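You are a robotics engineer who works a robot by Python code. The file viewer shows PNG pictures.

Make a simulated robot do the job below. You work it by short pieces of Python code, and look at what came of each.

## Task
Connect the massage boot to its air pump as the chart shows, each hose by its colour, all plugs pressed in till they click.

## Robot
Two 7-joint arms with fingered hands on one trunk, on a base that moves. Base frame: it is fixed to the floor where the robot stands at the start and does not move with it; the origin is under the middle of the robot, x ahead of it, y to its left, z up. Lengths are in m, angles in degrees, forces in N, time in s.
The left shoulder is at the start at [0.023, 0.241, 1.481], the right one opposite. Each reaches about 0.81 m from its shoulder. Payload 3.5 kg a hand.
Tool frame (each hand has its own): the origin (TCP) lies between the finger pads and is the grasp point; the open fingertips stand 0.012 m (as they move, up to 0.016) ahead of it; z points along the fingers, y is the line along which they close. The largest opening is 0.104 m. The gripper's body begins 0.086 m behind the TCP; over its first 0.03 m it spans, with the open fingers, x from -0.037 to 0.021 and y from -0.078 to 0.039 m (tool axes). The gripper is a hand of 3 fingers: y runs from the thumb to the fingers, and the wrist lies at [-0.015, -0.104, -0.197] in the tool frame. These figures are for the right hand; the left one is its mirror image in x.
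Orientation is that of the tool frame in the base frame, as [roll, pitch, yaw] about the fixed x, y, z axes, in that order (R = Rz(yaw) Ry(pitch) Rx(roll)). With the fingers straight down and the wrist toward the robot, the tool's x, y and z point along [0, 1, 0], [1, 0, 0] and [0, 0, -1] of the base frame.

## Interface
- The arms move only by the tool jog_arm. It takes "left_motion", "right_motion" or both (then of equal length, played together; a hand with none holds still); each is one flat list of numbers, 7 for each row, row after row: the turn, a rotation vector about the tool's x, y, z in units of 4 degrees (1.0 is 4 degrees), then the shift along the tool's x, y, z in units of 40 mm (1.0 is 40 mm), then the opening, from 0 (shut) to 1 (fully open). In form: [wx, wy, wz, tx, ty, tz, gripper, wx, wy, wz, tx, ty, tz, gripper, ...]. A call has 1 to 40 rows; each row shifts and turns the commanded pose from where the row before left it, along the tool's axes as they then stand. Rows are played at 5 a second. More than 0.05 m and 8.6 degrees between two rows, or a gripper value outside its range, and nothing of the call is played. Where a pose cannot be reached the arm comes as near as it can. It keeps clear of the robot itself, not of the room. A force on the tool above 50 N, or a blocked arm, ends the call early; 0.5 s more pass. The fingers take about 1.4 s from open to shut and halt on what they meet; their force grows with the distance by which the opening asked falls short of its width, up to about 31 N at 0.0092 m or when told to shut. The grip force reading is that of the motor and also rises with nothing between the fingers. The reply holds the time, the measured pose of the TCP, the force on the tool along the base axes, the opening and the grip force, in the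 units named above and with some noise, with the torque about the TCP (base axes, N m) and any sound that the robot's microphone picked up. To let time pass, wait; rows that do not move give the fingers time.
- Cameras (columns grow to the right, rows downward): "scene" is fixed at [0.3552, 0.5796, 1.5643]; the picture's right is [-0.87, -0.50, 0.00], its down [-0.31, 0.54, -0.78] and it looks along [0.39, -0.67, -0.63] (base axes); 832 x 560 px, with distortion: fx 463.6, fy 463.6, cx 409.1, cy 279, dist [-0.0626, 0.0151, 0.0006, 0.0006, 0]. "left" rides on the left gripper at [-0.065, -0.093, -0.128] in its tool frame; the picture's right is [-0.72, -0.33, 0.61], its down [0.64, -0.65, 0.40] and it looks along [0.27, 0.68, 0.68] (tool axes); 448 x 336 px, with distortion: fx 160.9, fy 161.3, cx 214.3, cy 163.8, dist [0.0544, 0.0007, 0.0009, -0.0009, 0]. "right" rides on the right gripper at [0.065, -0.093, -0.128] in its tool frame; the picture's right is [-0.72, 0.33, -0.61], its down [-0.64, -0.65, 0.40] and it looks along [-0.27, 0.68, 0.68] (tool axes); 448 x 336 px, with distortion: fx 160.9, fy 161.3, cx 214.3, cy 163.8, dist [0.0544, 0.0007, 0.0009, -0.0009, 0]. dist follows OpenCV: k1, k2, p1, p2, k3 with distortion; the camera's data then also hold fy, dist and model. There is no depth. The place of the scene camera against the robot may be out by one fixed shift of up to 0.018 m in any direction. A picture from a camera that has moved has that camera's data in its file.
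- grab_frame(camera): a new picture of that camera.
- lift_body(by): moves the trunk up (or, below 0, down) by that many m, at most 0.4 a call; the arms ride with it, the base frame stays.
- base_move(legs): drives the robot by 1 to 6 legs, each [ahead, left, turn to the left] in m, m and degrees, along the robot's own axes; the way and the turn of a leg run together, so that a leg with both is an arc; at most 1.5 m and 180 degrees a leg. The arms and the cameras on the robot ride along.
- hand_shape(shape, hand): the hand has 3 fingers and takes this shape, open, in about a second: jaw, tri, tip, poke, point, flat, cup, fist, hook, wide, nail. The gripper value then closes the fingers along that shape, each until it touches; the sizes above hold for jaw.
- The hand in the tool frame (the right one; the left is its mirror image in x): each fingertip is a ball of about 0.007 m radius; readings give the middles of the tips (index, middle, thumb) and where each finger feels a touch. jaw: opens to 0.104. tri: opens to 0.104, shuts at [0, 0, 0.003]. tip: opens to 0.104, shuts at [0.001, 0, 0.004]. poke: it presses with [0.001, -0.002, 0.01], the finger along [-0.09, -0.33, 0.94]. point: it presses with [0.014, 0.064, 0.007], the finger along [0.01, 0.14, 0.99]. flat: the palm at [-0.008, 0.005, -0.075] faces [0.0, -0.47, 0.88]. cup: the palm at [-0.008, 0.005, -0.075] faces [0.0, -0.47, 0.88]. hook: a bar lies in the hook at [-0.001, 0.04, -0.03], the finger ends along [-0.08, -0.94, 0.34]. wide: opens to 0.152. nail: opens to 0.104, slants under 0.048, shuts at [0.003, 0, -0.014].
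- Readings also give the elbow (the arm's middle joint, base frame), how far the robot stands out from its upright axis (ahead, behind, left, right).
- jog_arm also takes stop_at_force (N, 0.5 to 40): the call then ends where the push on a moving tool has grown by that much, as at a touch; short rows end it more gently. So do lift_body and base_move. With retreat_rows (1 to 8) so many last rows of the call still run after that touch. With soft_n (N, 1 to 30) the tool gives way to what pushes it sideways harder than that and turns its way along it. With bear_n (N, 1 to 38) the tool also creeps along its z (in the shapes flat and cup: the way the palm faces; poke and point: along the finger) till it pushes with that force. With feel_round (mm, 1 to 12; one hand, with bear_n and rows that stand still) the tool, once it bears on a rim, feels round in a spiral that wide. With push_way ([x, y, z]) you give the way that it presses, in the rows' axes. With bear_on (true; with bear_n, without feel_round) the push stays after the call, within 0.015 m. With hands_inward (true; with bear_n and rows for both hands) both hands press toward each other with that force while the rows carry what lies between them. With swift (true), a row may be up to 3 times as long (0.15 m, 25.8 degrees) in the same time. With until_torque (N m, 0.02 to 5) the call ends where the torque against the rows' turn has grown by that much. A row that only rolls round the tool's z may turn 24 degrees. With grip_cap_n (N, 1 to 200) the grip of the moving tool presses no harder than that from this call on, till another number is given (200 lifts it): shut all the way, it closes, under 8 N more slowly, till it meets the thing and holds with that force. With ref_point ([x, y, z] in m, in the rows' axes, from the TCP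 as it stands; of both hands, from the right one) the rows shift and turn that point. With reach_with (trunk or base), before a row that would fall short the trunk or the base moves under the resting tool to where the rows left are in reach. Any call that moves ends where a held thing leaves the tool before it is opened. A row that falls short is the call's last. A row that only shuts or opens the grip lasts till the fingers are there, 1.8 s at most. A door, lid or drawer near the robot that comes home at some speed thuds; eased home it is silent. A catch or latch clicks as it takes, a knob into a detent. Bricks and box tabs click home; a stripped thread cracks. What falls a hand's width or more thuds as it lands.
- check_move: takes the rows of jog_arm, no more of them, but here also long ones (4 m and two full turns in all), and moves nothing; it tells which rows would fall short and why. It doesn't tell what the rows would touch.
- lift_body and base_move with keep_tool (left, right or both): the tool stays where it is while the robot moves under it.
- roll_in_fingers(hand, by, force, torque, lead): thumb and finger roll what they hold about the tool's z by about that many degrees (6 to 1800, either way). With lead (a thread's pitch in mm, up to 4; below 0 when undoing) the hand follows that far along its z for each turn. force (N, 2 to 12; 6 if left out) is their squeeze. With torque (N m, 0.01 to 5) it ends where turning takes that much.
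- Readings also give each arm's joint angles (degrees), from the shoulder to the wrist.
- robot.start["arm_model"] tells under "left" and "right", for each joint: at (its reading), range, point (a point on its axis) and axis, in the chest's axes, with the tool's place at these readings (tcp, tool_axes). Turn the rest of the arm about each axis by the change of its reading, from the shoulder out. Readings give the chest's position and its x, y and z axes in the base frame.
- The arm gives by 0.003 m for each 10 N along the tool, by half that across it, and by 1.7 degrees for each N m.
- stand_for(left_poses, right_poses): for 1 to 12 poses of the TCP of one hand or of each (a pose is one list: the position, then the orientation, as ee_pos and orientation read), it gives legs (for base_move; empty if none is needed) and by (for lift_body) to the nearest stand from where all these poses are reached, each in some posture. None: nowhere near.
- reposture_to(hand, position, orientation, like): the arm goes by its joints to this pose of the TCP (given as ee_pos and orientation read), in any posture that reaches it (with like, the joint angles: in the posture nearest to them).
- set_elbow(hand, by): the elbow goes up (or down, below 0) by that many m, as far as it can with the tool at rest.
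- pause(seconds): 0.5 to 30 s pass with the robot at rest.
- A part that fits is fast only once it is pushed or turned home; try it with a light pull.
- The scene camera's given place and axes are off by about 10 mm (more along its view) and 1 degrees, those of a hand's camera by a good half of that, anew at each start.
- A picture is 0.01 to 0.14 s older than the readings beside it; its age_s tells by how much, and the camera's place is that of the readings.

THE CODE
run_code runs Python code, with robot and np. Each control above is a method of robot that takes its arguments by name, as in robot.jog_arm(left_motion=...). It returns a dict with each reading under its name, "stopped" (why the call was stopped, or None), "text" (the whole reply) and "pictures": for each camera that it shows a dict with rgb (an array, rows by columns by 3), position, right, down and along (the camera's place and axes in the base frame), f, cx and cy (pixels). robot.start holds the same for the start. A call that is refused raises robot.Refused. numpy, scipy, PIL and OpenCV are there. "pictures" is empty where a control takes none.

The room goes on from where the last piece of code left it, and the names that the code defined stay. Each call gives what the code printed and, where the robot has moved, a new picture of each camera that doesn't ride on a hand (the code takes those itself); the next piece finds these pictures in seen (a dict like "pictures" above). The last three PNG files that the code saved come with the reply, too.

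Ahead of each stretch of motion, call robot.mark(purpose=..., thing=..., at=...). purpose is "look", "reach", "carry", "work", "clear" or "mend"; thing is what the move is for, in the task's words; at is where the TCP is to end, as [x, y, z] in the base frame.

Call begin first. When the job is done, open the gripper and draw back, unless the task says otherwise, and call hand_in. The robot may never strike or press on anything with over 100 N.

Request:
begin()

```text
The code runs in /workdir/runs/start0.
clock: 0.0
left_ee_pos: [0.2843, -0.0128, 0.9945]
left_orientation: [-180.0, -0.1, 90.1]
left_contact_force: [-0.1, -0.1, -0.2]
left_ft_torque: [-0.02, -0.01, -0.03]
left_grip_width: 0.1036
left_grasp_force: 0.0
left_shape: jaw
left_fingertips: [[-0.0057, 0.0586, 0.003], [0.0113, 0.0587, 0.0037], [-0.0004, -0.0589, 0.0027]]
left_joint angles: [-2.0, 3.7, -56.7, 103.2, -31.0, -78.2, 57.6]
left_elbow: [0.0274, 0.2349, 1.1782]
right_ee_pos: [0.3034, -0.4056, 1.0562]
right_orientation: [180.0, 0.0, 90.1]
right_contact_force: [-0.3, -0.2, -0.1]
right_ft_torque: [-0.04, 0.01, 0.01]
right_grip_width: 0.1034
right_grasp_force: 0.1
right_shape: jaw
right_fingertips: [[0.0059, 0.0578, 0.003], [-0.0113, 0.0593, 0.0041], [0.0, -0.0591, 0.0018]]
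right_joint angles: [-35.6, 46.3, 13.3, 120.2, 34.5, -48.6, 17.5]
right_elbow: [-0.0738, -0.4628, 1.3017]
trunk travel left (down, up): [-0.575, 0.179]
robot x, y, heading: [-0.0014, -0.0034, -0.1]
stands out: [0.379, 0.24, 0.308, 0.535]
chest position: [0.0027, -0.0004, 1.4802]
chest axes: [[1.0, 0.0, -0.0082], [0.0, 1.0, 0.0], [0.0082, 0.0, 1.0]]
at 0 s; pictures: scene
```

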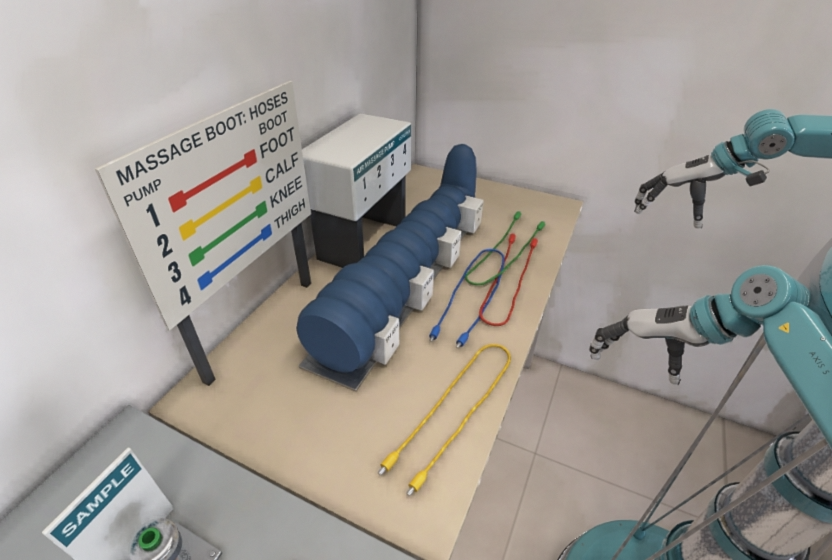

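```python
import numpy as np, cv2
from PIL import Image
print(robot.start.keys())
print(robot.start['arm_model'])
print(robot.start['text'])
s=robot.start['pictures']['scene']
print({k:v for k,v in s.items() if k!='rgb'})
im=Image.fromarray(s['rgb']); im.resize((1664,1120),Image.LANCZOS).save('s0.png')
for c in ['left','right']:
    r=robot.grab_frame(camera=c)
    p=r['pictures'][c]
    print({k:v for k,v in p.items() if k!='rgb'})
    Image.fromarray(p['rgb']).resize((1344,1008),Image.LANCZOS).save(c+'0.png')
```

```text
dict_keys(['stopped', 'text', 'clock', 'left_ee_pos', 'left_orientation', 'left_contact_force', 'left_ft_torque', 'left_grip_width', 'left_grasp_force', 'left_shape', 'left_fingertips', 'left_joint angles', 'left_elbow', 'right_ee_pos', 'right_orientation', 'right_contact_force', 'right_ft_torque', 'right_grip_width', 'right_grasp_force', 'right_shape', 'right_fingertips', 'right_joint angles', 'right_elbow', 'trunk travel left (down, up)', 'robot x, y, heading', 'stands out', 'chest position', 'chest axes', 'pictures', 'arm_model'])
{'left': {'at': [-2.02, 3.67, -56.66, 103.17, -31.0, -78.16, 57.59], 'range': [[-66.0, 170.0], [-23.0, 147.0], [-147.0, 147.0], [2.0, 144.0], [-164.0, 164.0], [-115.0, 115.0], [-172.0, 172.0]], 'point': [[0.02, 0.1735, 0.0], [0.02, 0.2405, 0.0], [0.0168, 0.2463, -0.0902], [0.0251, 0.2359, -0.3029], [0.0759, 0.1586, -0.3173], [0.1783, 0.0021, -0.2877], [0.2118, 0.0021, -0.3314]], 'axis': [[0.0, -1.0, 0.0], [0.9994, 0.0, -0.0353], [0.0352, -0.064, 0.9973], [-0.8361, -0.5485, -0.0057], [-0.5411, 0.8263, -0.1563], [-0.6701, -0.5359, -0.5135], [-0.6083, 0.0001, 0.7937]], 'slides': [False, False, False, False, False, False, False], 'tcp': [0.2844, -0.013, -0.4841], 'tool_axes': [[0.0, 1.0, -0.0001], [1.0, 0.0, 0.0081], [0.0081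, -0.0001, -1.0]]}, 'right': {'at': [-35.6, 46.31, 13.28, 120.19, 34.51, -48.58, 17.49], 'range': [[-66.0, 170.0], [-23.0, 147.0], [-147.0, 147.0], [2.0, 144.0], [-164.0, 164.0], [-115.0, 115.0], [-172.0, 172.0]], 'point': [[0.02, -0.1735, 0.0], [0.02, -0.2405, 0.0], [-0.0164, -0.3059, -0.0508], [-0.0758, -0.4632, -0.1818], [0.0135, -0.4632, -0.21], [0.1971, -0.4203, -0.2272], [0.2305, -0.4203, -0.2708]], 'axis': [[0.0, -1.0, 0.0], [-0.8131, 0.0, 0.5822], [-0.4022, -0.723, -0.5617], [0.2229, -0.6723, 0.7059], [0.9698, 0.2265, -0.0905], [0.2398, -0.9533, 0.1837], [0.6081, 0.0, -0.7938]], 'slides': [False, False, False, False, False, False, False], 'tcp': [0.303, -0.4053, -0.4236], 'tool_axes': [[-0.0013, 1.0, -0.001], [1.0, 0.0013, 0.0079], [0.0079, -0.001, -1.0]]}}
clock: 0.0
left_ee_pos: [0.2843, -0.0128, 0.9945]
left_orientation: [-180.0, -0.1, 90.1]
left_contact_force: [-0.1, -0.1, -0.2]
left_ft_torque: [-0.02, -0.01, -0.03]
left_grip_width: 0.1036
left_grasp_force: 0.0
left_shape: jaw
left_fingertips: [[-0.0057, 0.0586, 0.003], [0.0113, 0.0587, 0.0037], [-0.0004, -0.0589, 0.0027]]
left_joint angles: [-2.0, 3.7, -56.7, 103.2, -31.0, -78.2, 57.6]
left_elbow: [0.0274, 0.2349, 1.1782]
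right_ee_pos: [0.3034, -0.4056, 1.0562]
right_orientation: [180.0, 0.0, 90.1]
right_contact_force: [-0.3, -0.2, -0.1]
right_ft_torque: [-0.04, 0.01, 0.01]
right_grip_width: 0.1034
right_grasp_force: 0.1
right_shape: jaw
right_fingertips: [[0.0059, 0.0578, 0.003], [-0.0113, 0.0593, 0.0041], [0.0, -0.0591, 0.0018]]
right_joint angles: [-35.6, 46.3, 13.3, 120.2, 34.5, -48.6, 17.5]
right_elbow: [-0.0738, -0.4628, 1.3017]
trunk travel left (down, up): [-0.575, 0.179]
robot x, y, heading: [-0.0014, -0.0034, -0.1]
stands out: [0.379, 0.24, 0.308, 0.535]
chest position: [0.0027, -0.0004, 1.4802]
chest axes: [[1.0, 0.0, -0.0082], [0.0, 1.0, 0.0], [0.0082, 0.0, 1.0]]
{'position': array([0.3552, 0.5796, 1.5643]), 'right': array([-0.866 , -0.5001,  0.    ]), 'down': array([-0.3145,  0.5446, -0.7775]), 'along': array([ 0.3889, -0.6733, -0.6289]), 'f': 463.6, 'cx': 409.1, 'cy': 279.0, 'fy': 463.6, 'dist': array([-0.0626,  0.0151,  0.0006,  0.0006,  0.    ]), 'model': 'radial', 'age_s': 0.073}
{'position': array([ 0.1919, -0.0786,  1.1231]), 'right': array([-0.3259, -0.72  , -0.6127]), 'down': array([-0.6526,  0.6402, -0.4052]), 'along': array([ 0.6841,  0.2678, -0.6785]), 'f': 160.9, 'cx': 214.3, 'cy': 163.8, 'fy': 161.3, 'dist': array([ 0.0544,  0.0007,  0.0009, -0.0009,  0.    ]), 'model': 'radial', 'age_s': 0.045}
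{'position': array([ 0.2108, -0.3416,  1.1845]), 'right': array([ 0.3287, -0.7192,  0.6121]), 'down': array([-0.6516, -0.6418, -0.4043]), 'along': array([ 0.6836, -0.266 , -0.6796]), 'f': 160.9, 'cx': 214.3, 'cy': 163.8, 'fy': 161.3, 'dist': array([ 0.0544,  0.0007,  0.0009, -0.0009,  0.    ]), 'model': 'radial', 'age_s': 0.041}
at 0 s; pictures: s0.png, left0.png, right0.png
```

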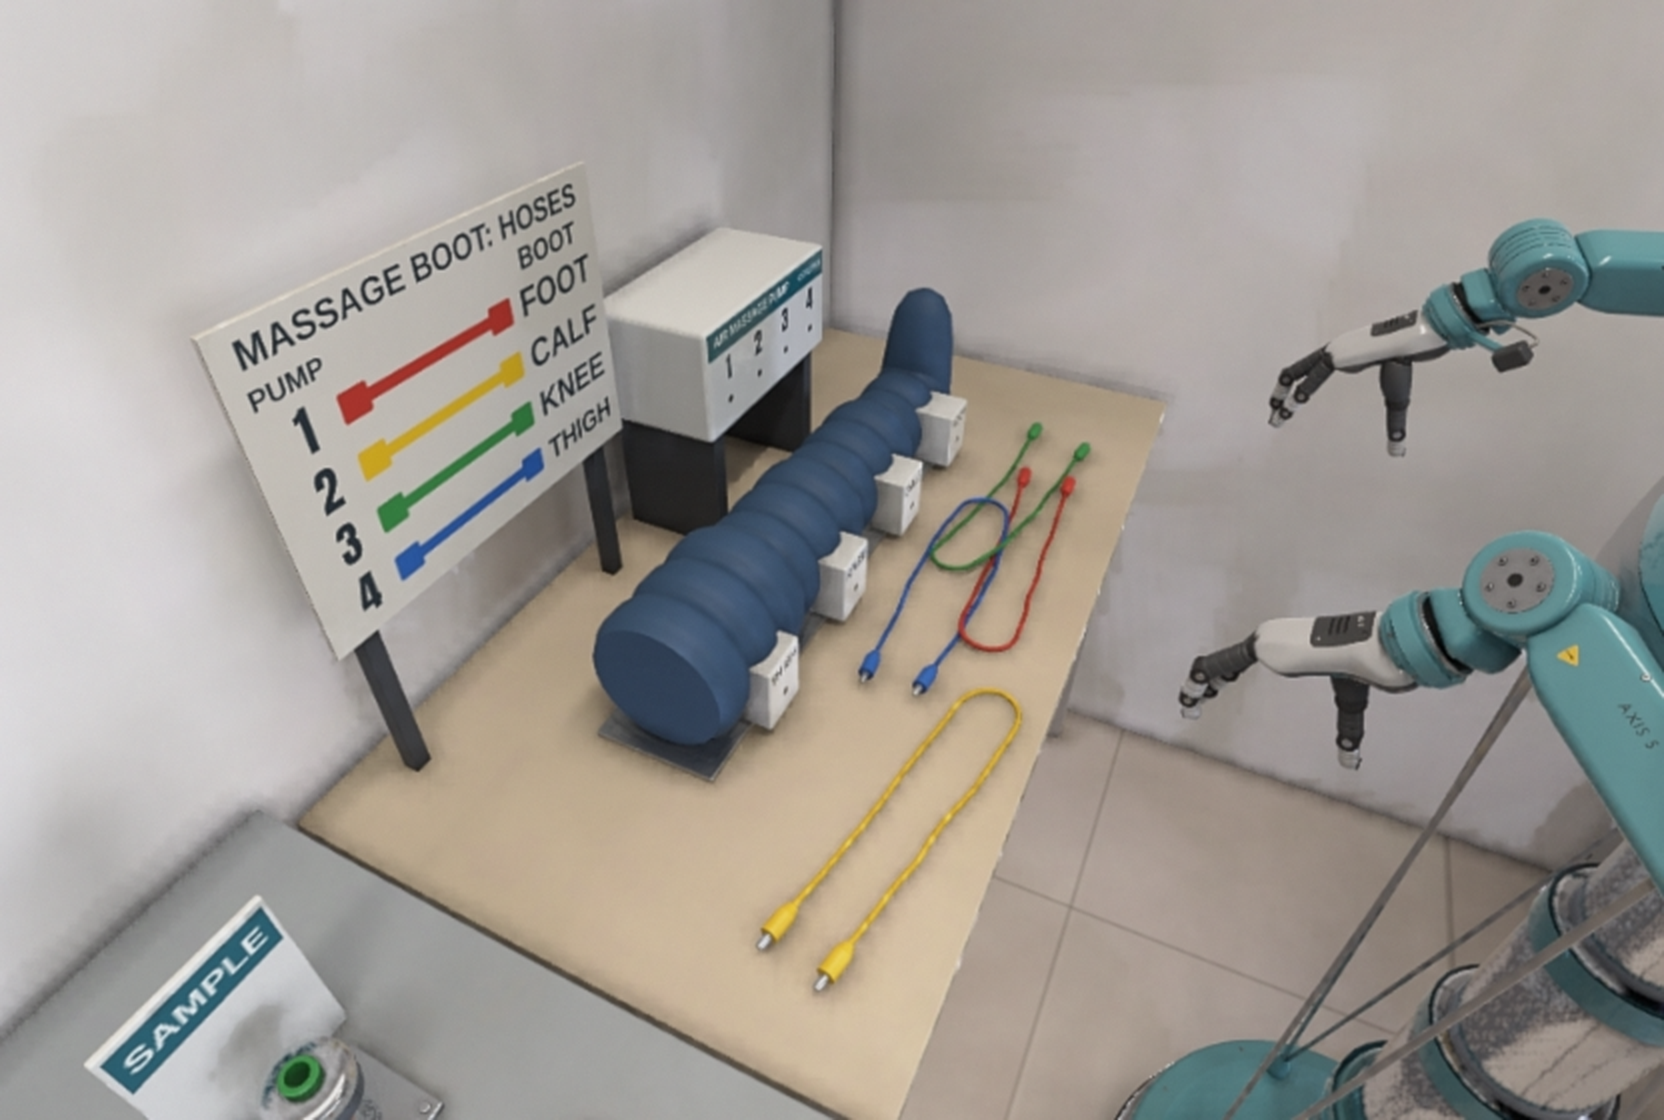

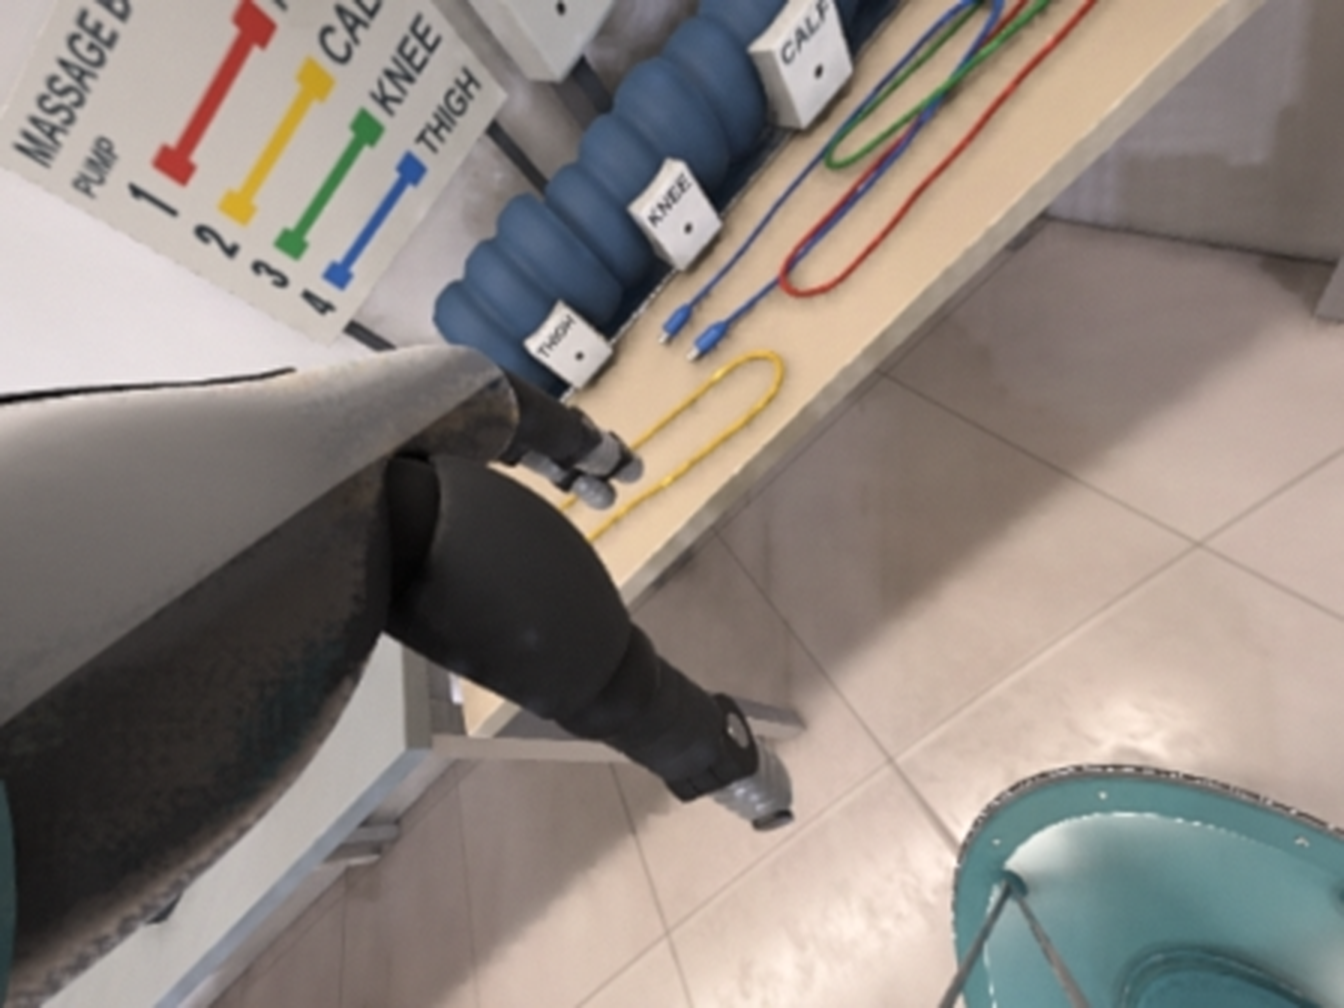

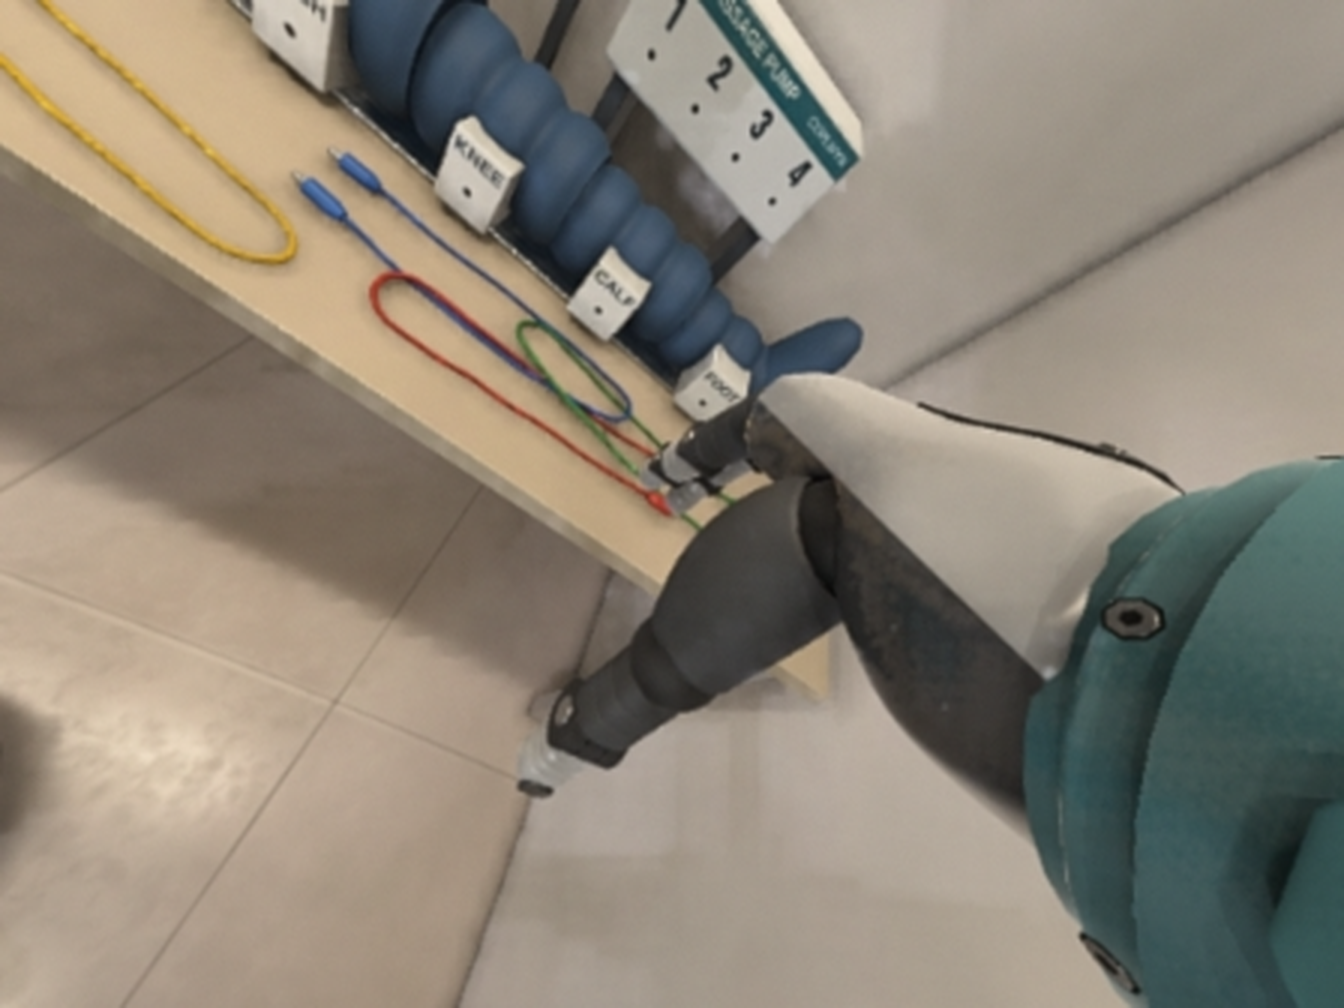

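```python
def grab(c,n=1):
    ims=[]
    for i in range(n):
        r=robot.grab_frame(camera=c); p=r['pictures'][c]; ims.append(p['rgb'].astype(np.float32))
    p=dict(p); p['rgb']=np.mean(ims,0); p['r']=r
    return p
def crop(p,x0,y0,x1,y1,k,name=None,grid=10,marks=None):
    im=np.clip(p['rgb'],0,255).astype(np.uint8)
    # pixel centre convention: pixel (u,v) centre at (u-x0+0.5)*k
    c=im[y0:y1,x0:x1]
    c=cv2.resize(c,None,fx=k,fy=k,interpolation=cv2.INTER_CUBIC)
    c=np.ascontiguousarray(c)
    if grid:
        for x in range((x0+grid-1)//grid*grid,x1,grid):
            X=int((x-x0+0.5)*k); cv2.line(c,(X,0),(X,8),(255,0,255),1)
            cv2.putText(c,str(x),(X-12,20),cv2.FONT_HERSHEY_SIMPLEX,0.38,(255,0,255),1)
        for y in range((y0+grid-1)//grid*grid,y1,grid):
            Y=int((y-y0+0.5)*k); cv2.line(c,(0,Y),(8,Y),(255,0,255),1)
            cv2.putText(c,str(y),(10,Y+4),cv2.FONT_HERSHEY_SIMPLEX,0.38,(255,0,255),1)
    if marks is not None:
        for m in marks:
            X=int((m[0]-x0+0.5)*k);Y=int((m[1]-y0+0.5)*k)
            cv2.drawMarker(c,(X,Y),(0,255,255),cv2.MARKER_CROSS,10,1)
    if name: Image.fromarray(c).save(name)
    return c
S0=grab('scene',6);L0=grab('left',6);R0=grab('right',6)
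print(S0['r']['clock'],R0['r']['clock'])
crop(S0,410,190,570,360,7,'a.png')
crop(S0,340,130,500,380,5,'b.png')
crop(S0,360,330,530,510,6,'c.png')
```

```text
Traceback (most recent call last):
  File "code2", line 28, in <module>
    print(S0['r']['clock'],R0['r']['clock'])
          ~~~~~~~^^^^^^^^^
KeyError: 'clock'
at 0 s; pictures: none, as the robot has not moved
```

```python
print(S0['r'].keys(),S0['r']['text'])
crop(S0,410,190,570,360,7,'a.png')
crop(S0,340,130,500,380,5,'b.png')
crop(S0,360,330,530,510,6,'c.png');
```

```text
dict_keys(['stopped', 'text', 'taken', 'pictures']) taken
at 0 s; pictures: a.png, b.png, c.png
```

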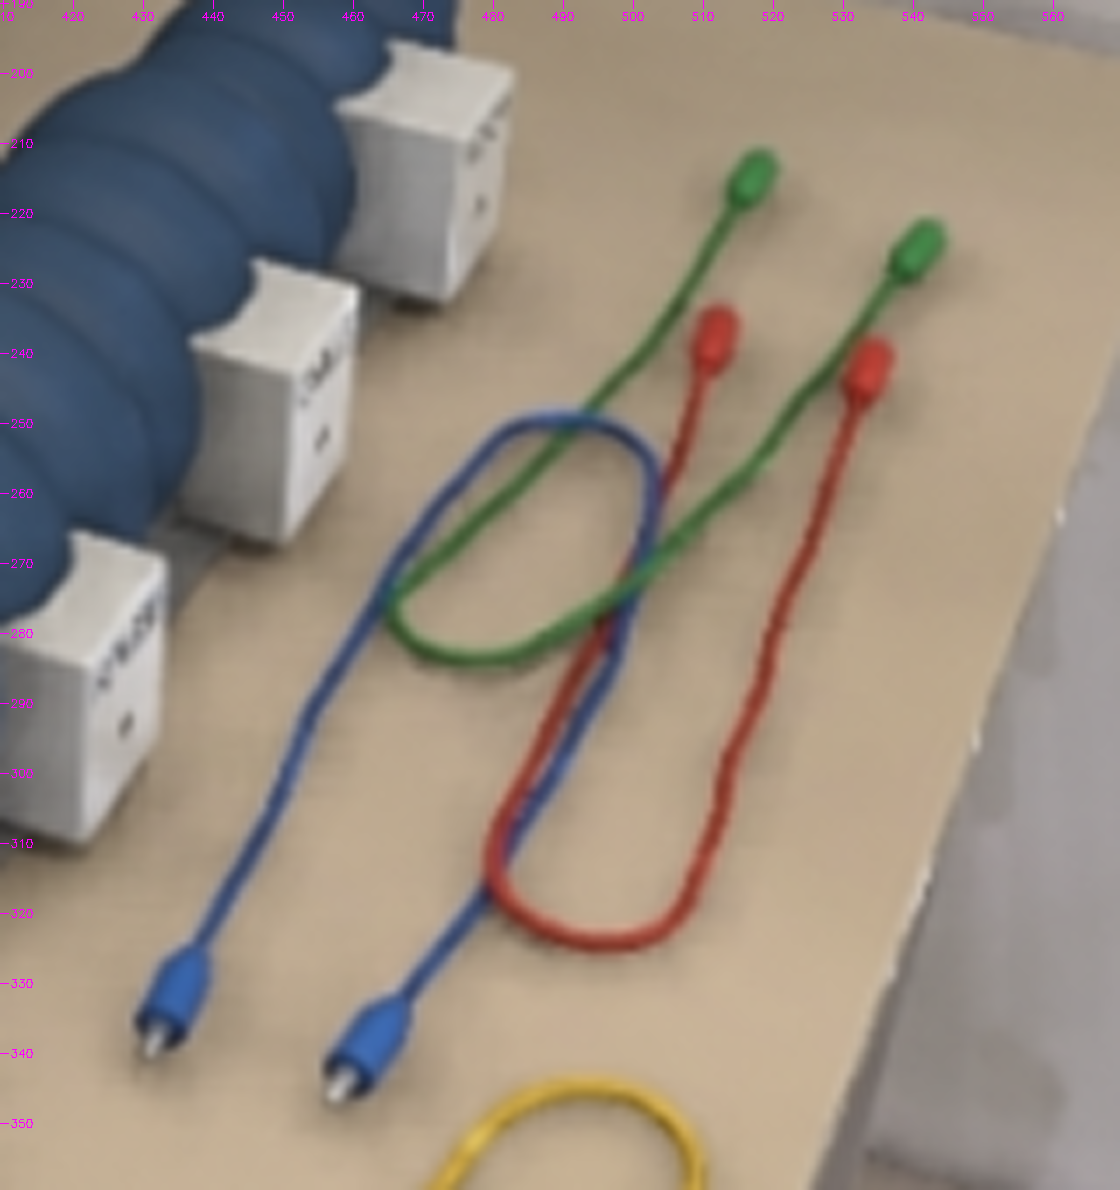

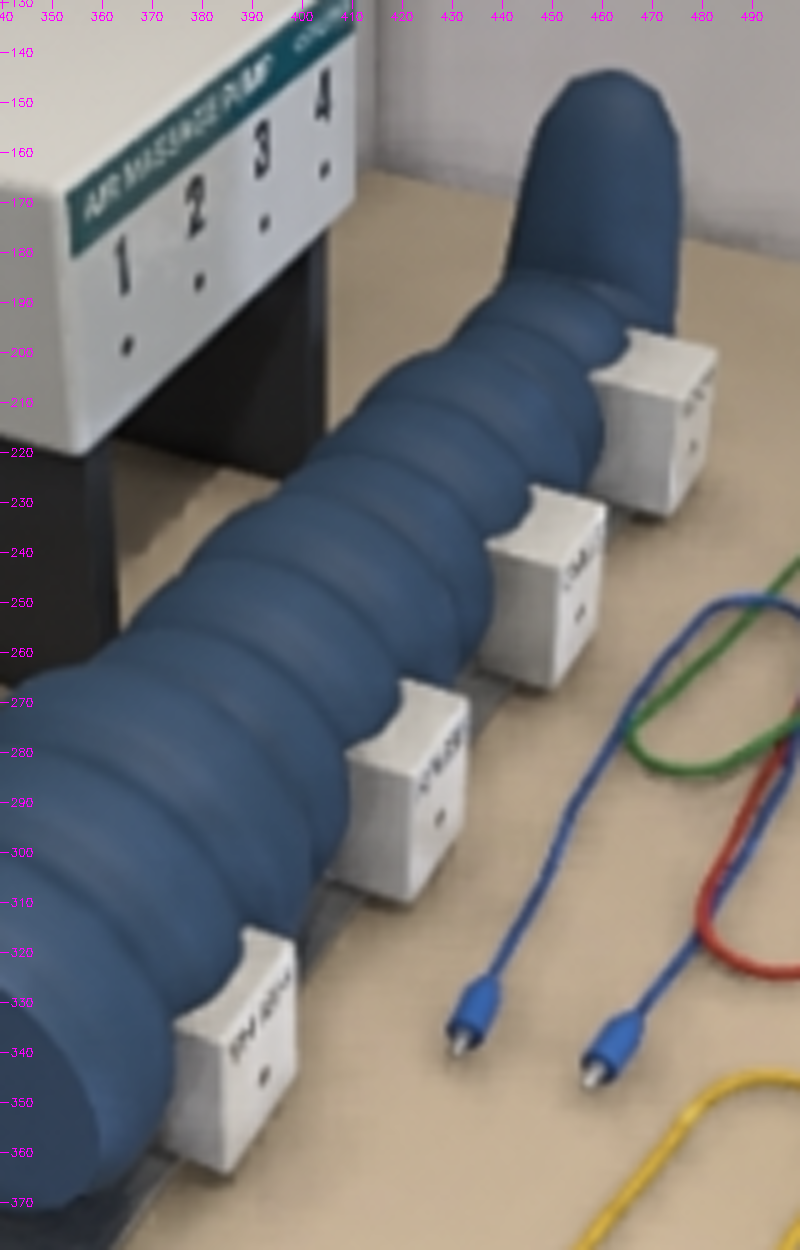

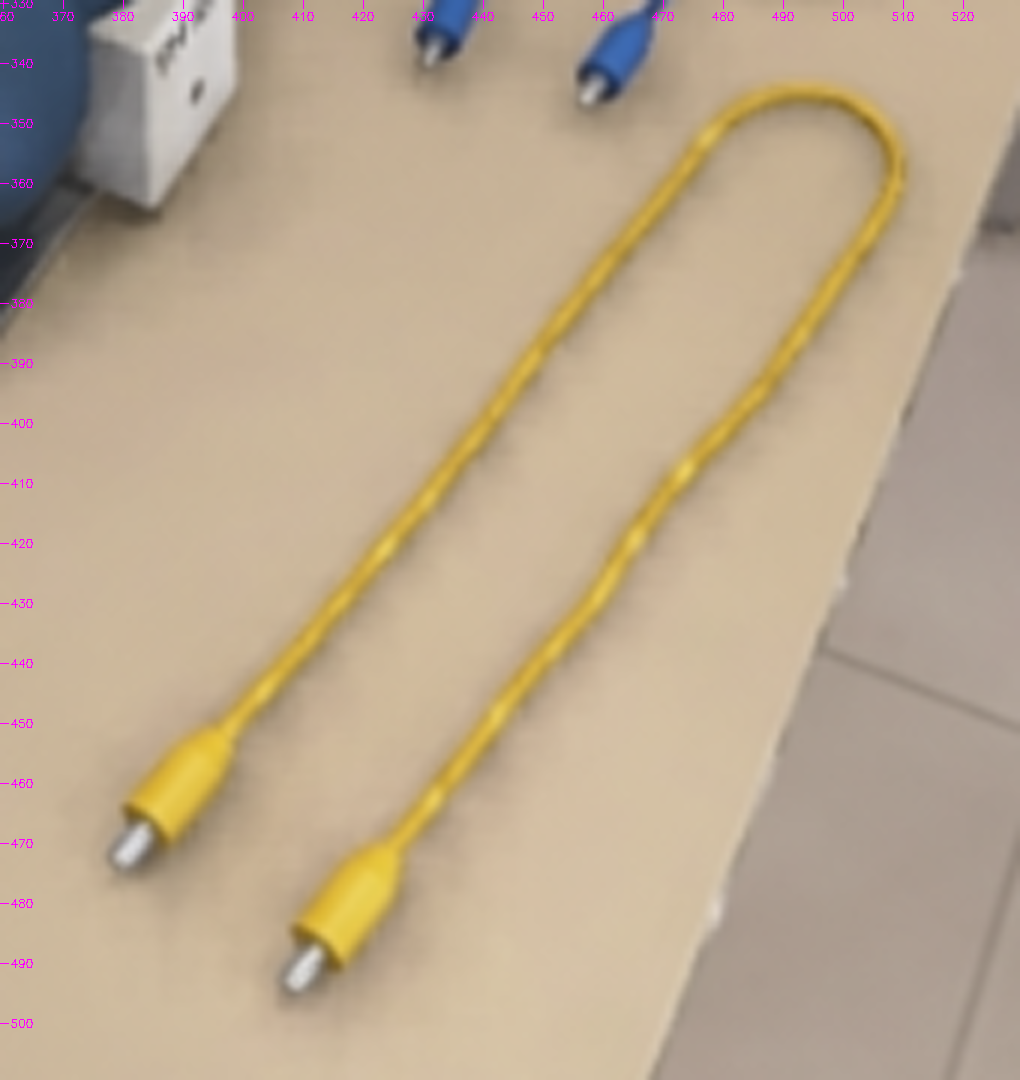

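```python
def Kof(p): return np.array([[p['f'],0,p['cx']],[0,p['fy'],p['cy']],[0,0,1.]])
def Rof(p):
    R=np.array([p['right'],p['down'],p['along']],float).T
    U,_,Vt=np.linalg.svd(R); return U@Vt
def ray(p,u,v):
    n=cv2.undistortPointsIter(np.array([[[u,v]]],float),Kof(p),np.array(p['dist'],float),None,None,(cv2.TERM_CRITERIA_COUNT|cv2.TERM_CRITERIA_EPS,50,1e-9))[0,0]
    d=Rof(p)@np.array([n[0],n[1],1.]); return np.array(p['position'],float),d/np.linalg.norm(d)
def proj(p,X):
    X=np.atleast_2d(np.array(X,float)); Xc=(X-p['position'])@Rof(p)
    uv,_=cv2.projectPoints(Xc,np.zeros(3),np.zeros(3),Kof(p),np.array(p['dist'],float)); return uv[:,0].squeeze()
def tri(obs):
    A=np.zeros((3,3));b=np.zeros(3)
    for p,(u,v) in obs:
        o,d=ray(p,u,v);M=np.eye(3)-np.outer(d,d);A+=M;b+=M@o
    X=np.linalg.solve(A,b); return X,[np.round(proj(p,X)-uv,1) for p,uv in obs]
def onz(p,u,v,z):
    o,d=ray(p,u,v); return o+d*(z-o[2])/d[2]
np.set_printoptions(precision=4,suppress=True,linewidth=150)
crop(L0,160,0,340,150,7,'a.png')
crop(R0,70,0,220,130,8,'b.png')
crop(R0,170,0,300,190,6,'c.png');
```

```text
at 0 s; pictures: a.png, b.png, c.png
```

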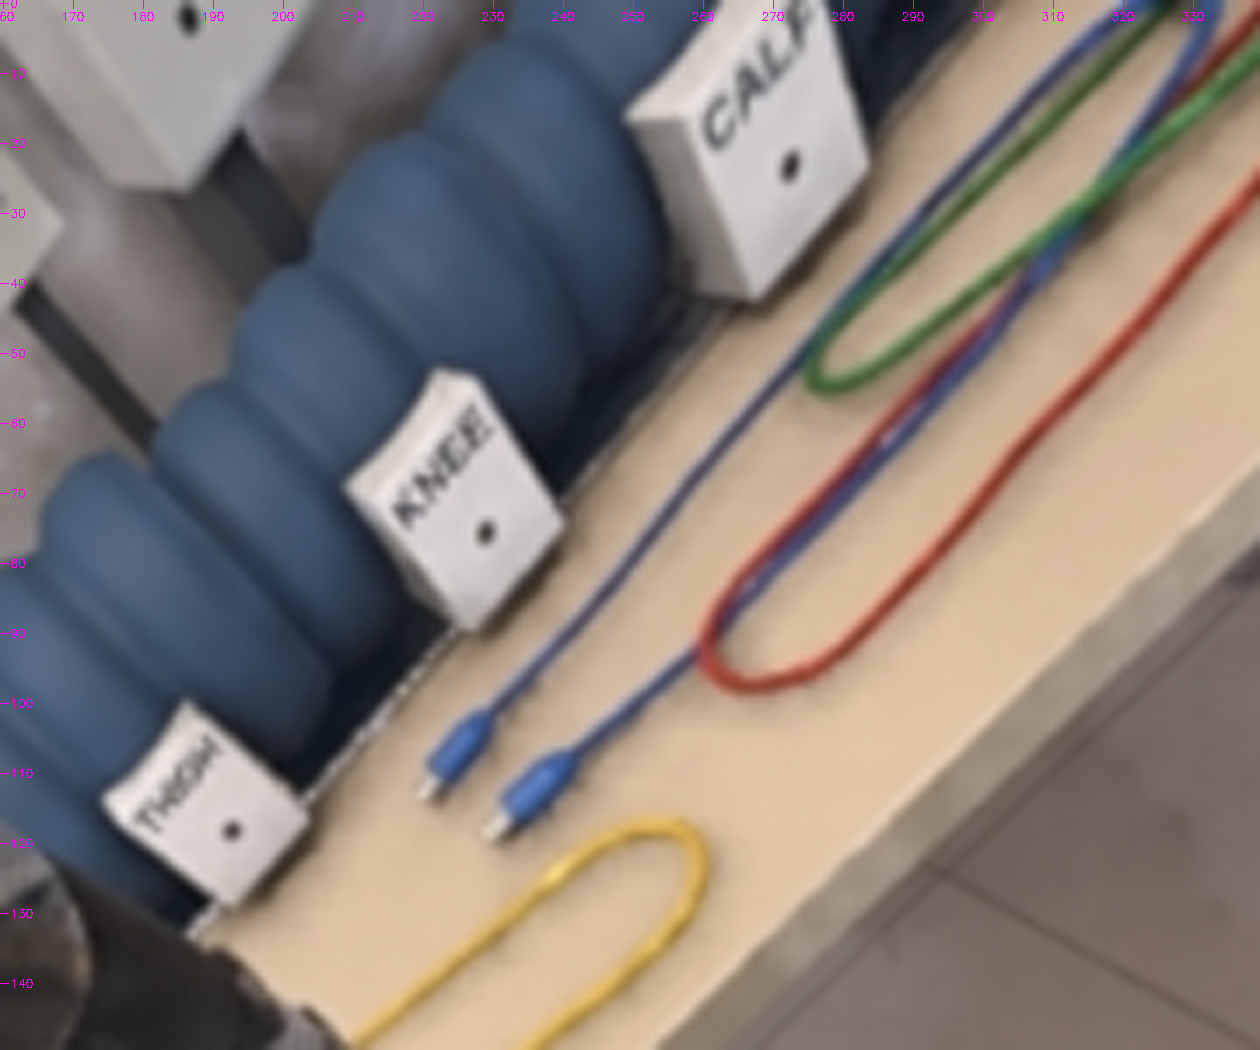

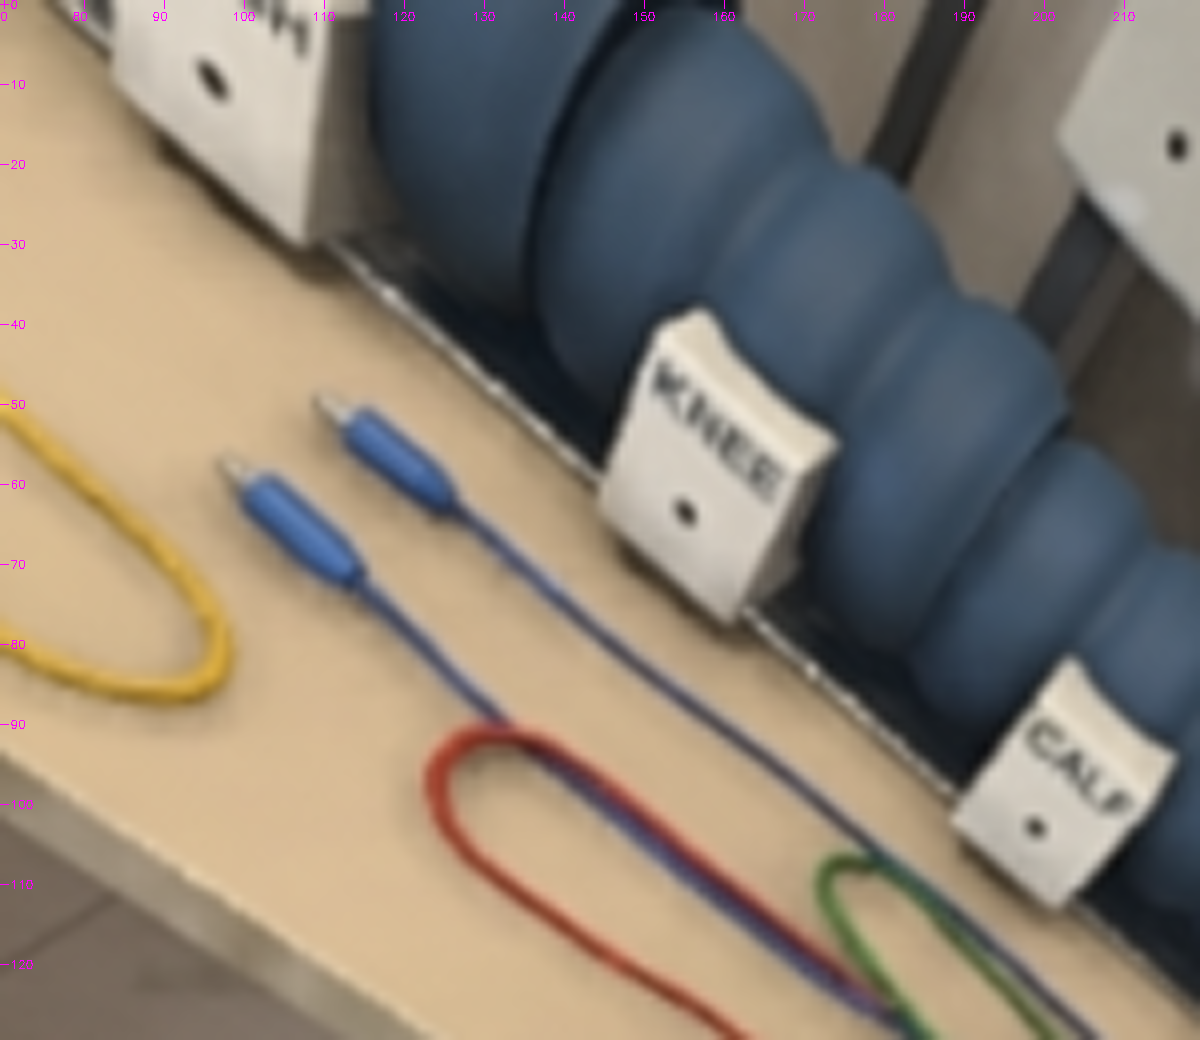

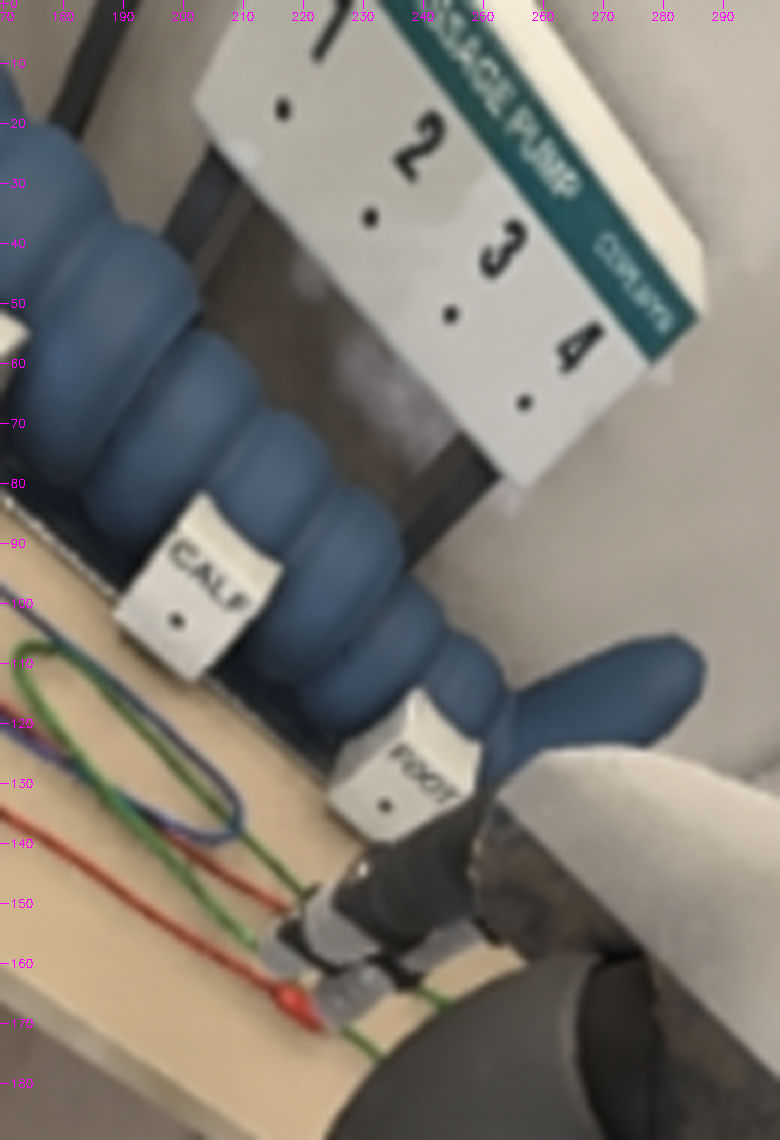

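```python
from scipy.optimize import least_squares
from scipy.spatial.transform import Rotation as Rot
def dot_c(p,u,v,r=4):
    g=p['rgb'].mean(2); 
    for it in range(2):
        x0,y0=int(round(u)),int(round(v))
        ya=max(0,y0-r);xa=max(0,x0-r)
        w=g[ya:y0+r+1,xa:x0+r+1]
        bg=np.percentile(w,70); d=np.clip(bg-w,0,None); d=np.clip(d-0.25*d.max(),0,None)
        yy,xx=np.mgrid[ya:ya+w.shape[0],xa:xa+w.shape[1]]
        u=(d*xx).sum()/d.sum(); v=(d*yy).sum()/d.sum()
    return (u,v)
O={ # name: list of (picture,uv)
'THIGH':[(S0,dot_c(S0,392.4,344.7,3)),(L0,dot_c(L0,192.7,118.3)),(R0,dot_c(R0,96,9.5))],
'KNEE':[(S0,dot_c(S0,427.5,293,3)),(L0,dot_c(L0,229,75.6)),(R0,dot_c(R0,155.2,63.5))],
'CALF':[(S0,dot_c(S0,455.6,252,2)),(L0,dot_c(L0,272.5,23.3)),(R0,dot_c(R0,199,103,3))],
'FOOT':[(S0,dot_c(S0,478.1,218.6,2)),(R0,dot_c(R0,233.7,133.7,3))],
'P1':[(S0,dot_c(S0,365,198.6)),(L0,dot_c(L0,186.5,2.2)),(R0,dot_c(R0,216.6,17.6))],
'P2':[(S0,dot_c(S0,379.4,185.8)),(R0,dot_c(R0,231.2,35.7))],
'P3':[(S0,dot_c(S0,392.5,174.1)),(R0,dot_c(R0,244.6,51.9))],
'P4':[(S0,dot_c(S0,404.5,163.2,3)),(R0,dot_c(R0,257,66.6))],
'b1tip':[(S0,(431.2,339.3)),(L0,(220.3,112.8)),(R0,(109.3,49.3))],
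'b2tip':[(S0,(457.6,345.5)),(L0,(230,118.6)),(R0,(97.2,57.1))],
'b1tail':[(S0,(438,325.5)),(L0,(229.3,101.5)),(R0,(126.3,62.7))],
'b2tail':[(S0,(467.6,332.6)),(L0,(241.5,107.5)),(R0,(114.5,72))],
'kneeTL':[(S0,(421.5,284.7)),(L0,(211,71.5)),(R0,(151.5,42))],
'kneeBL':[(S0,(421.2,309.8)),(L0,(227,89.5)),(R0,(144,62))],
'kneeTR':[(S0,(433.3,269.5)),(L0,(227,53)),(R0,(171.5,57.3))],
'calfBL':[(S0,(449.7,267)),(L0,(267.5,42.5)),(R0,(188.2,102.2))],
'pumpBL':[(S0,(355.6,220.5)),(L0,(186.2,27)),(R0,(201.6,16.5))],
}
for k,o in O.items():
    X,e=tri(o); print(k,X,e)
```

```text
THIGH [0.7072 0.0278 0.8478] [array([2.8, 4.6]), array([-0. ,  0.9]), array([ 5.1, -1.3])]
KNEE [ 0.7201 -0.1495  0.8512] [array([2.3, 3.8]), array([-0.6,  1.2]), array([ 3.9, -1.1])]
CALF [ 0.7324 -0.3242  0.8554] [array([1.9, 3.7]), array([-1.4,  1.6]), array([ 3.4, -0.7])]
FOOT [ 0.7454 -0.4927  0.8607] [array([0.6, 4. ]), array([ 2.8, -1.2])]
P1 [ 0.9164 -0.1932  1.02  ] [array([1.6, 5.7]), array([-0.9,  2.2]), array([ 4.9, -1.8])]
P2 [ 0.9215 -0.2579  1.0206] [array([0.3, 6.2]), array([ 4.1, -2.5])]
P3 [ 0.9265 -0.3257  1.0216] [array([0.1, 6. ]), array([ 4. , -2.3])]
P4 [ 0.9315 -0.3933  1.0226] [array([-0.1,  5.8]), array([ 4., -2.])]
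b1tip [ 0.6578 -0.054   0.8173] [array([3. , 3.9]), array([-0.6,  1. ]), array([ 4.9, -0.7])]
b2tip [ 0.6    -0.0667  0.8173] [array([3. , 3.8]), array([-0.6,  0.7]), array([ 4.9, -0.6])]
b1tail [ 0.6652 -0.0991  0.8179] [array([2.5, 3.6]), array([-0.4,  1. ]), array([ 4.1, -1. ])]
b2tail [ 0.5988 -0.1127  0.8182] [array([2.3, 3.2]), array([-0.4,  0.4]), array([ 3.7, -0.8])]
kneeTL [ 0.7205 -0.1172  0.8992] [array([2.1, 4.6]), array([0.9, 1.5]), array([ 4.5, -3.1])]
kneeBL [ 0.7194 -0.1188  0.8243] [array([2.5, 3.8]), array([-0.9,  0.9]), array([ 3.9, -0.5])]
kneeTR [ 0.7248 -0.1805  0.9019] [array([1.8, 2.9]), array([-0.9,  1.4]), array([ 3.2, -0.5])]
calfBL [ 0.7323 -0.2942  0.8264] [array([2.1, 4. ]), array([-1.2,  1.2]), array([ 3.4, -0.8])]
pumpBL [ 0.9159 -0.1505  0.9845] [array([1.6, 5.4]), array([-1. ,  1.3]), array([ 4.3, -1.1])]
at 0 s; pictures: none, as the robot has not moved
```

```python
def Rrpy(o): return Rot.from_euler('xyz',o,degrees=True).as_matrix()
st=robot.start
def tips(r,h):
    return np.array(r[h+'_ee_pos'])+np.array(r[h+'_fingertips'])@Rrpy(r[h+'_orientation']).T
tl=tips(st,'left');tr=tips(st,'right')
print(proj(S0,tl),proj(S0,tr),proj(L0,tl),proj(R0,tr))
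a=crop(S0,580,310,700,400,8,marks=proj(S0,tl)); b=crop(S0,620,160,740,240,8,marks=proj(S0,tr))
Image.fromarray(np.vstack([a,b])).save('a.png')
crop(L0,160,120,290,290,7,'b.png',marks=proj(L0,tl))
crop(R0,150,120,280,290,7,'c.png',marks=proj(R0,tr));
```

```text
[[596.5059 353.7997]
 [594.001  360.8868]
 [671.0911 383.53  ]] [[634.259  215.0745]
 [634.649  211.7909]
 [692.8754 228.4011]] [[205.1069 158.6455]
 [196.3876 167.1565]
 [242.7798 256.7778]] [[222.656  157.8215]
 [231.5921 165.9113]
 [185.456  256.0265]]
at 0 s; pictures: a.png, b.png, c.png
```

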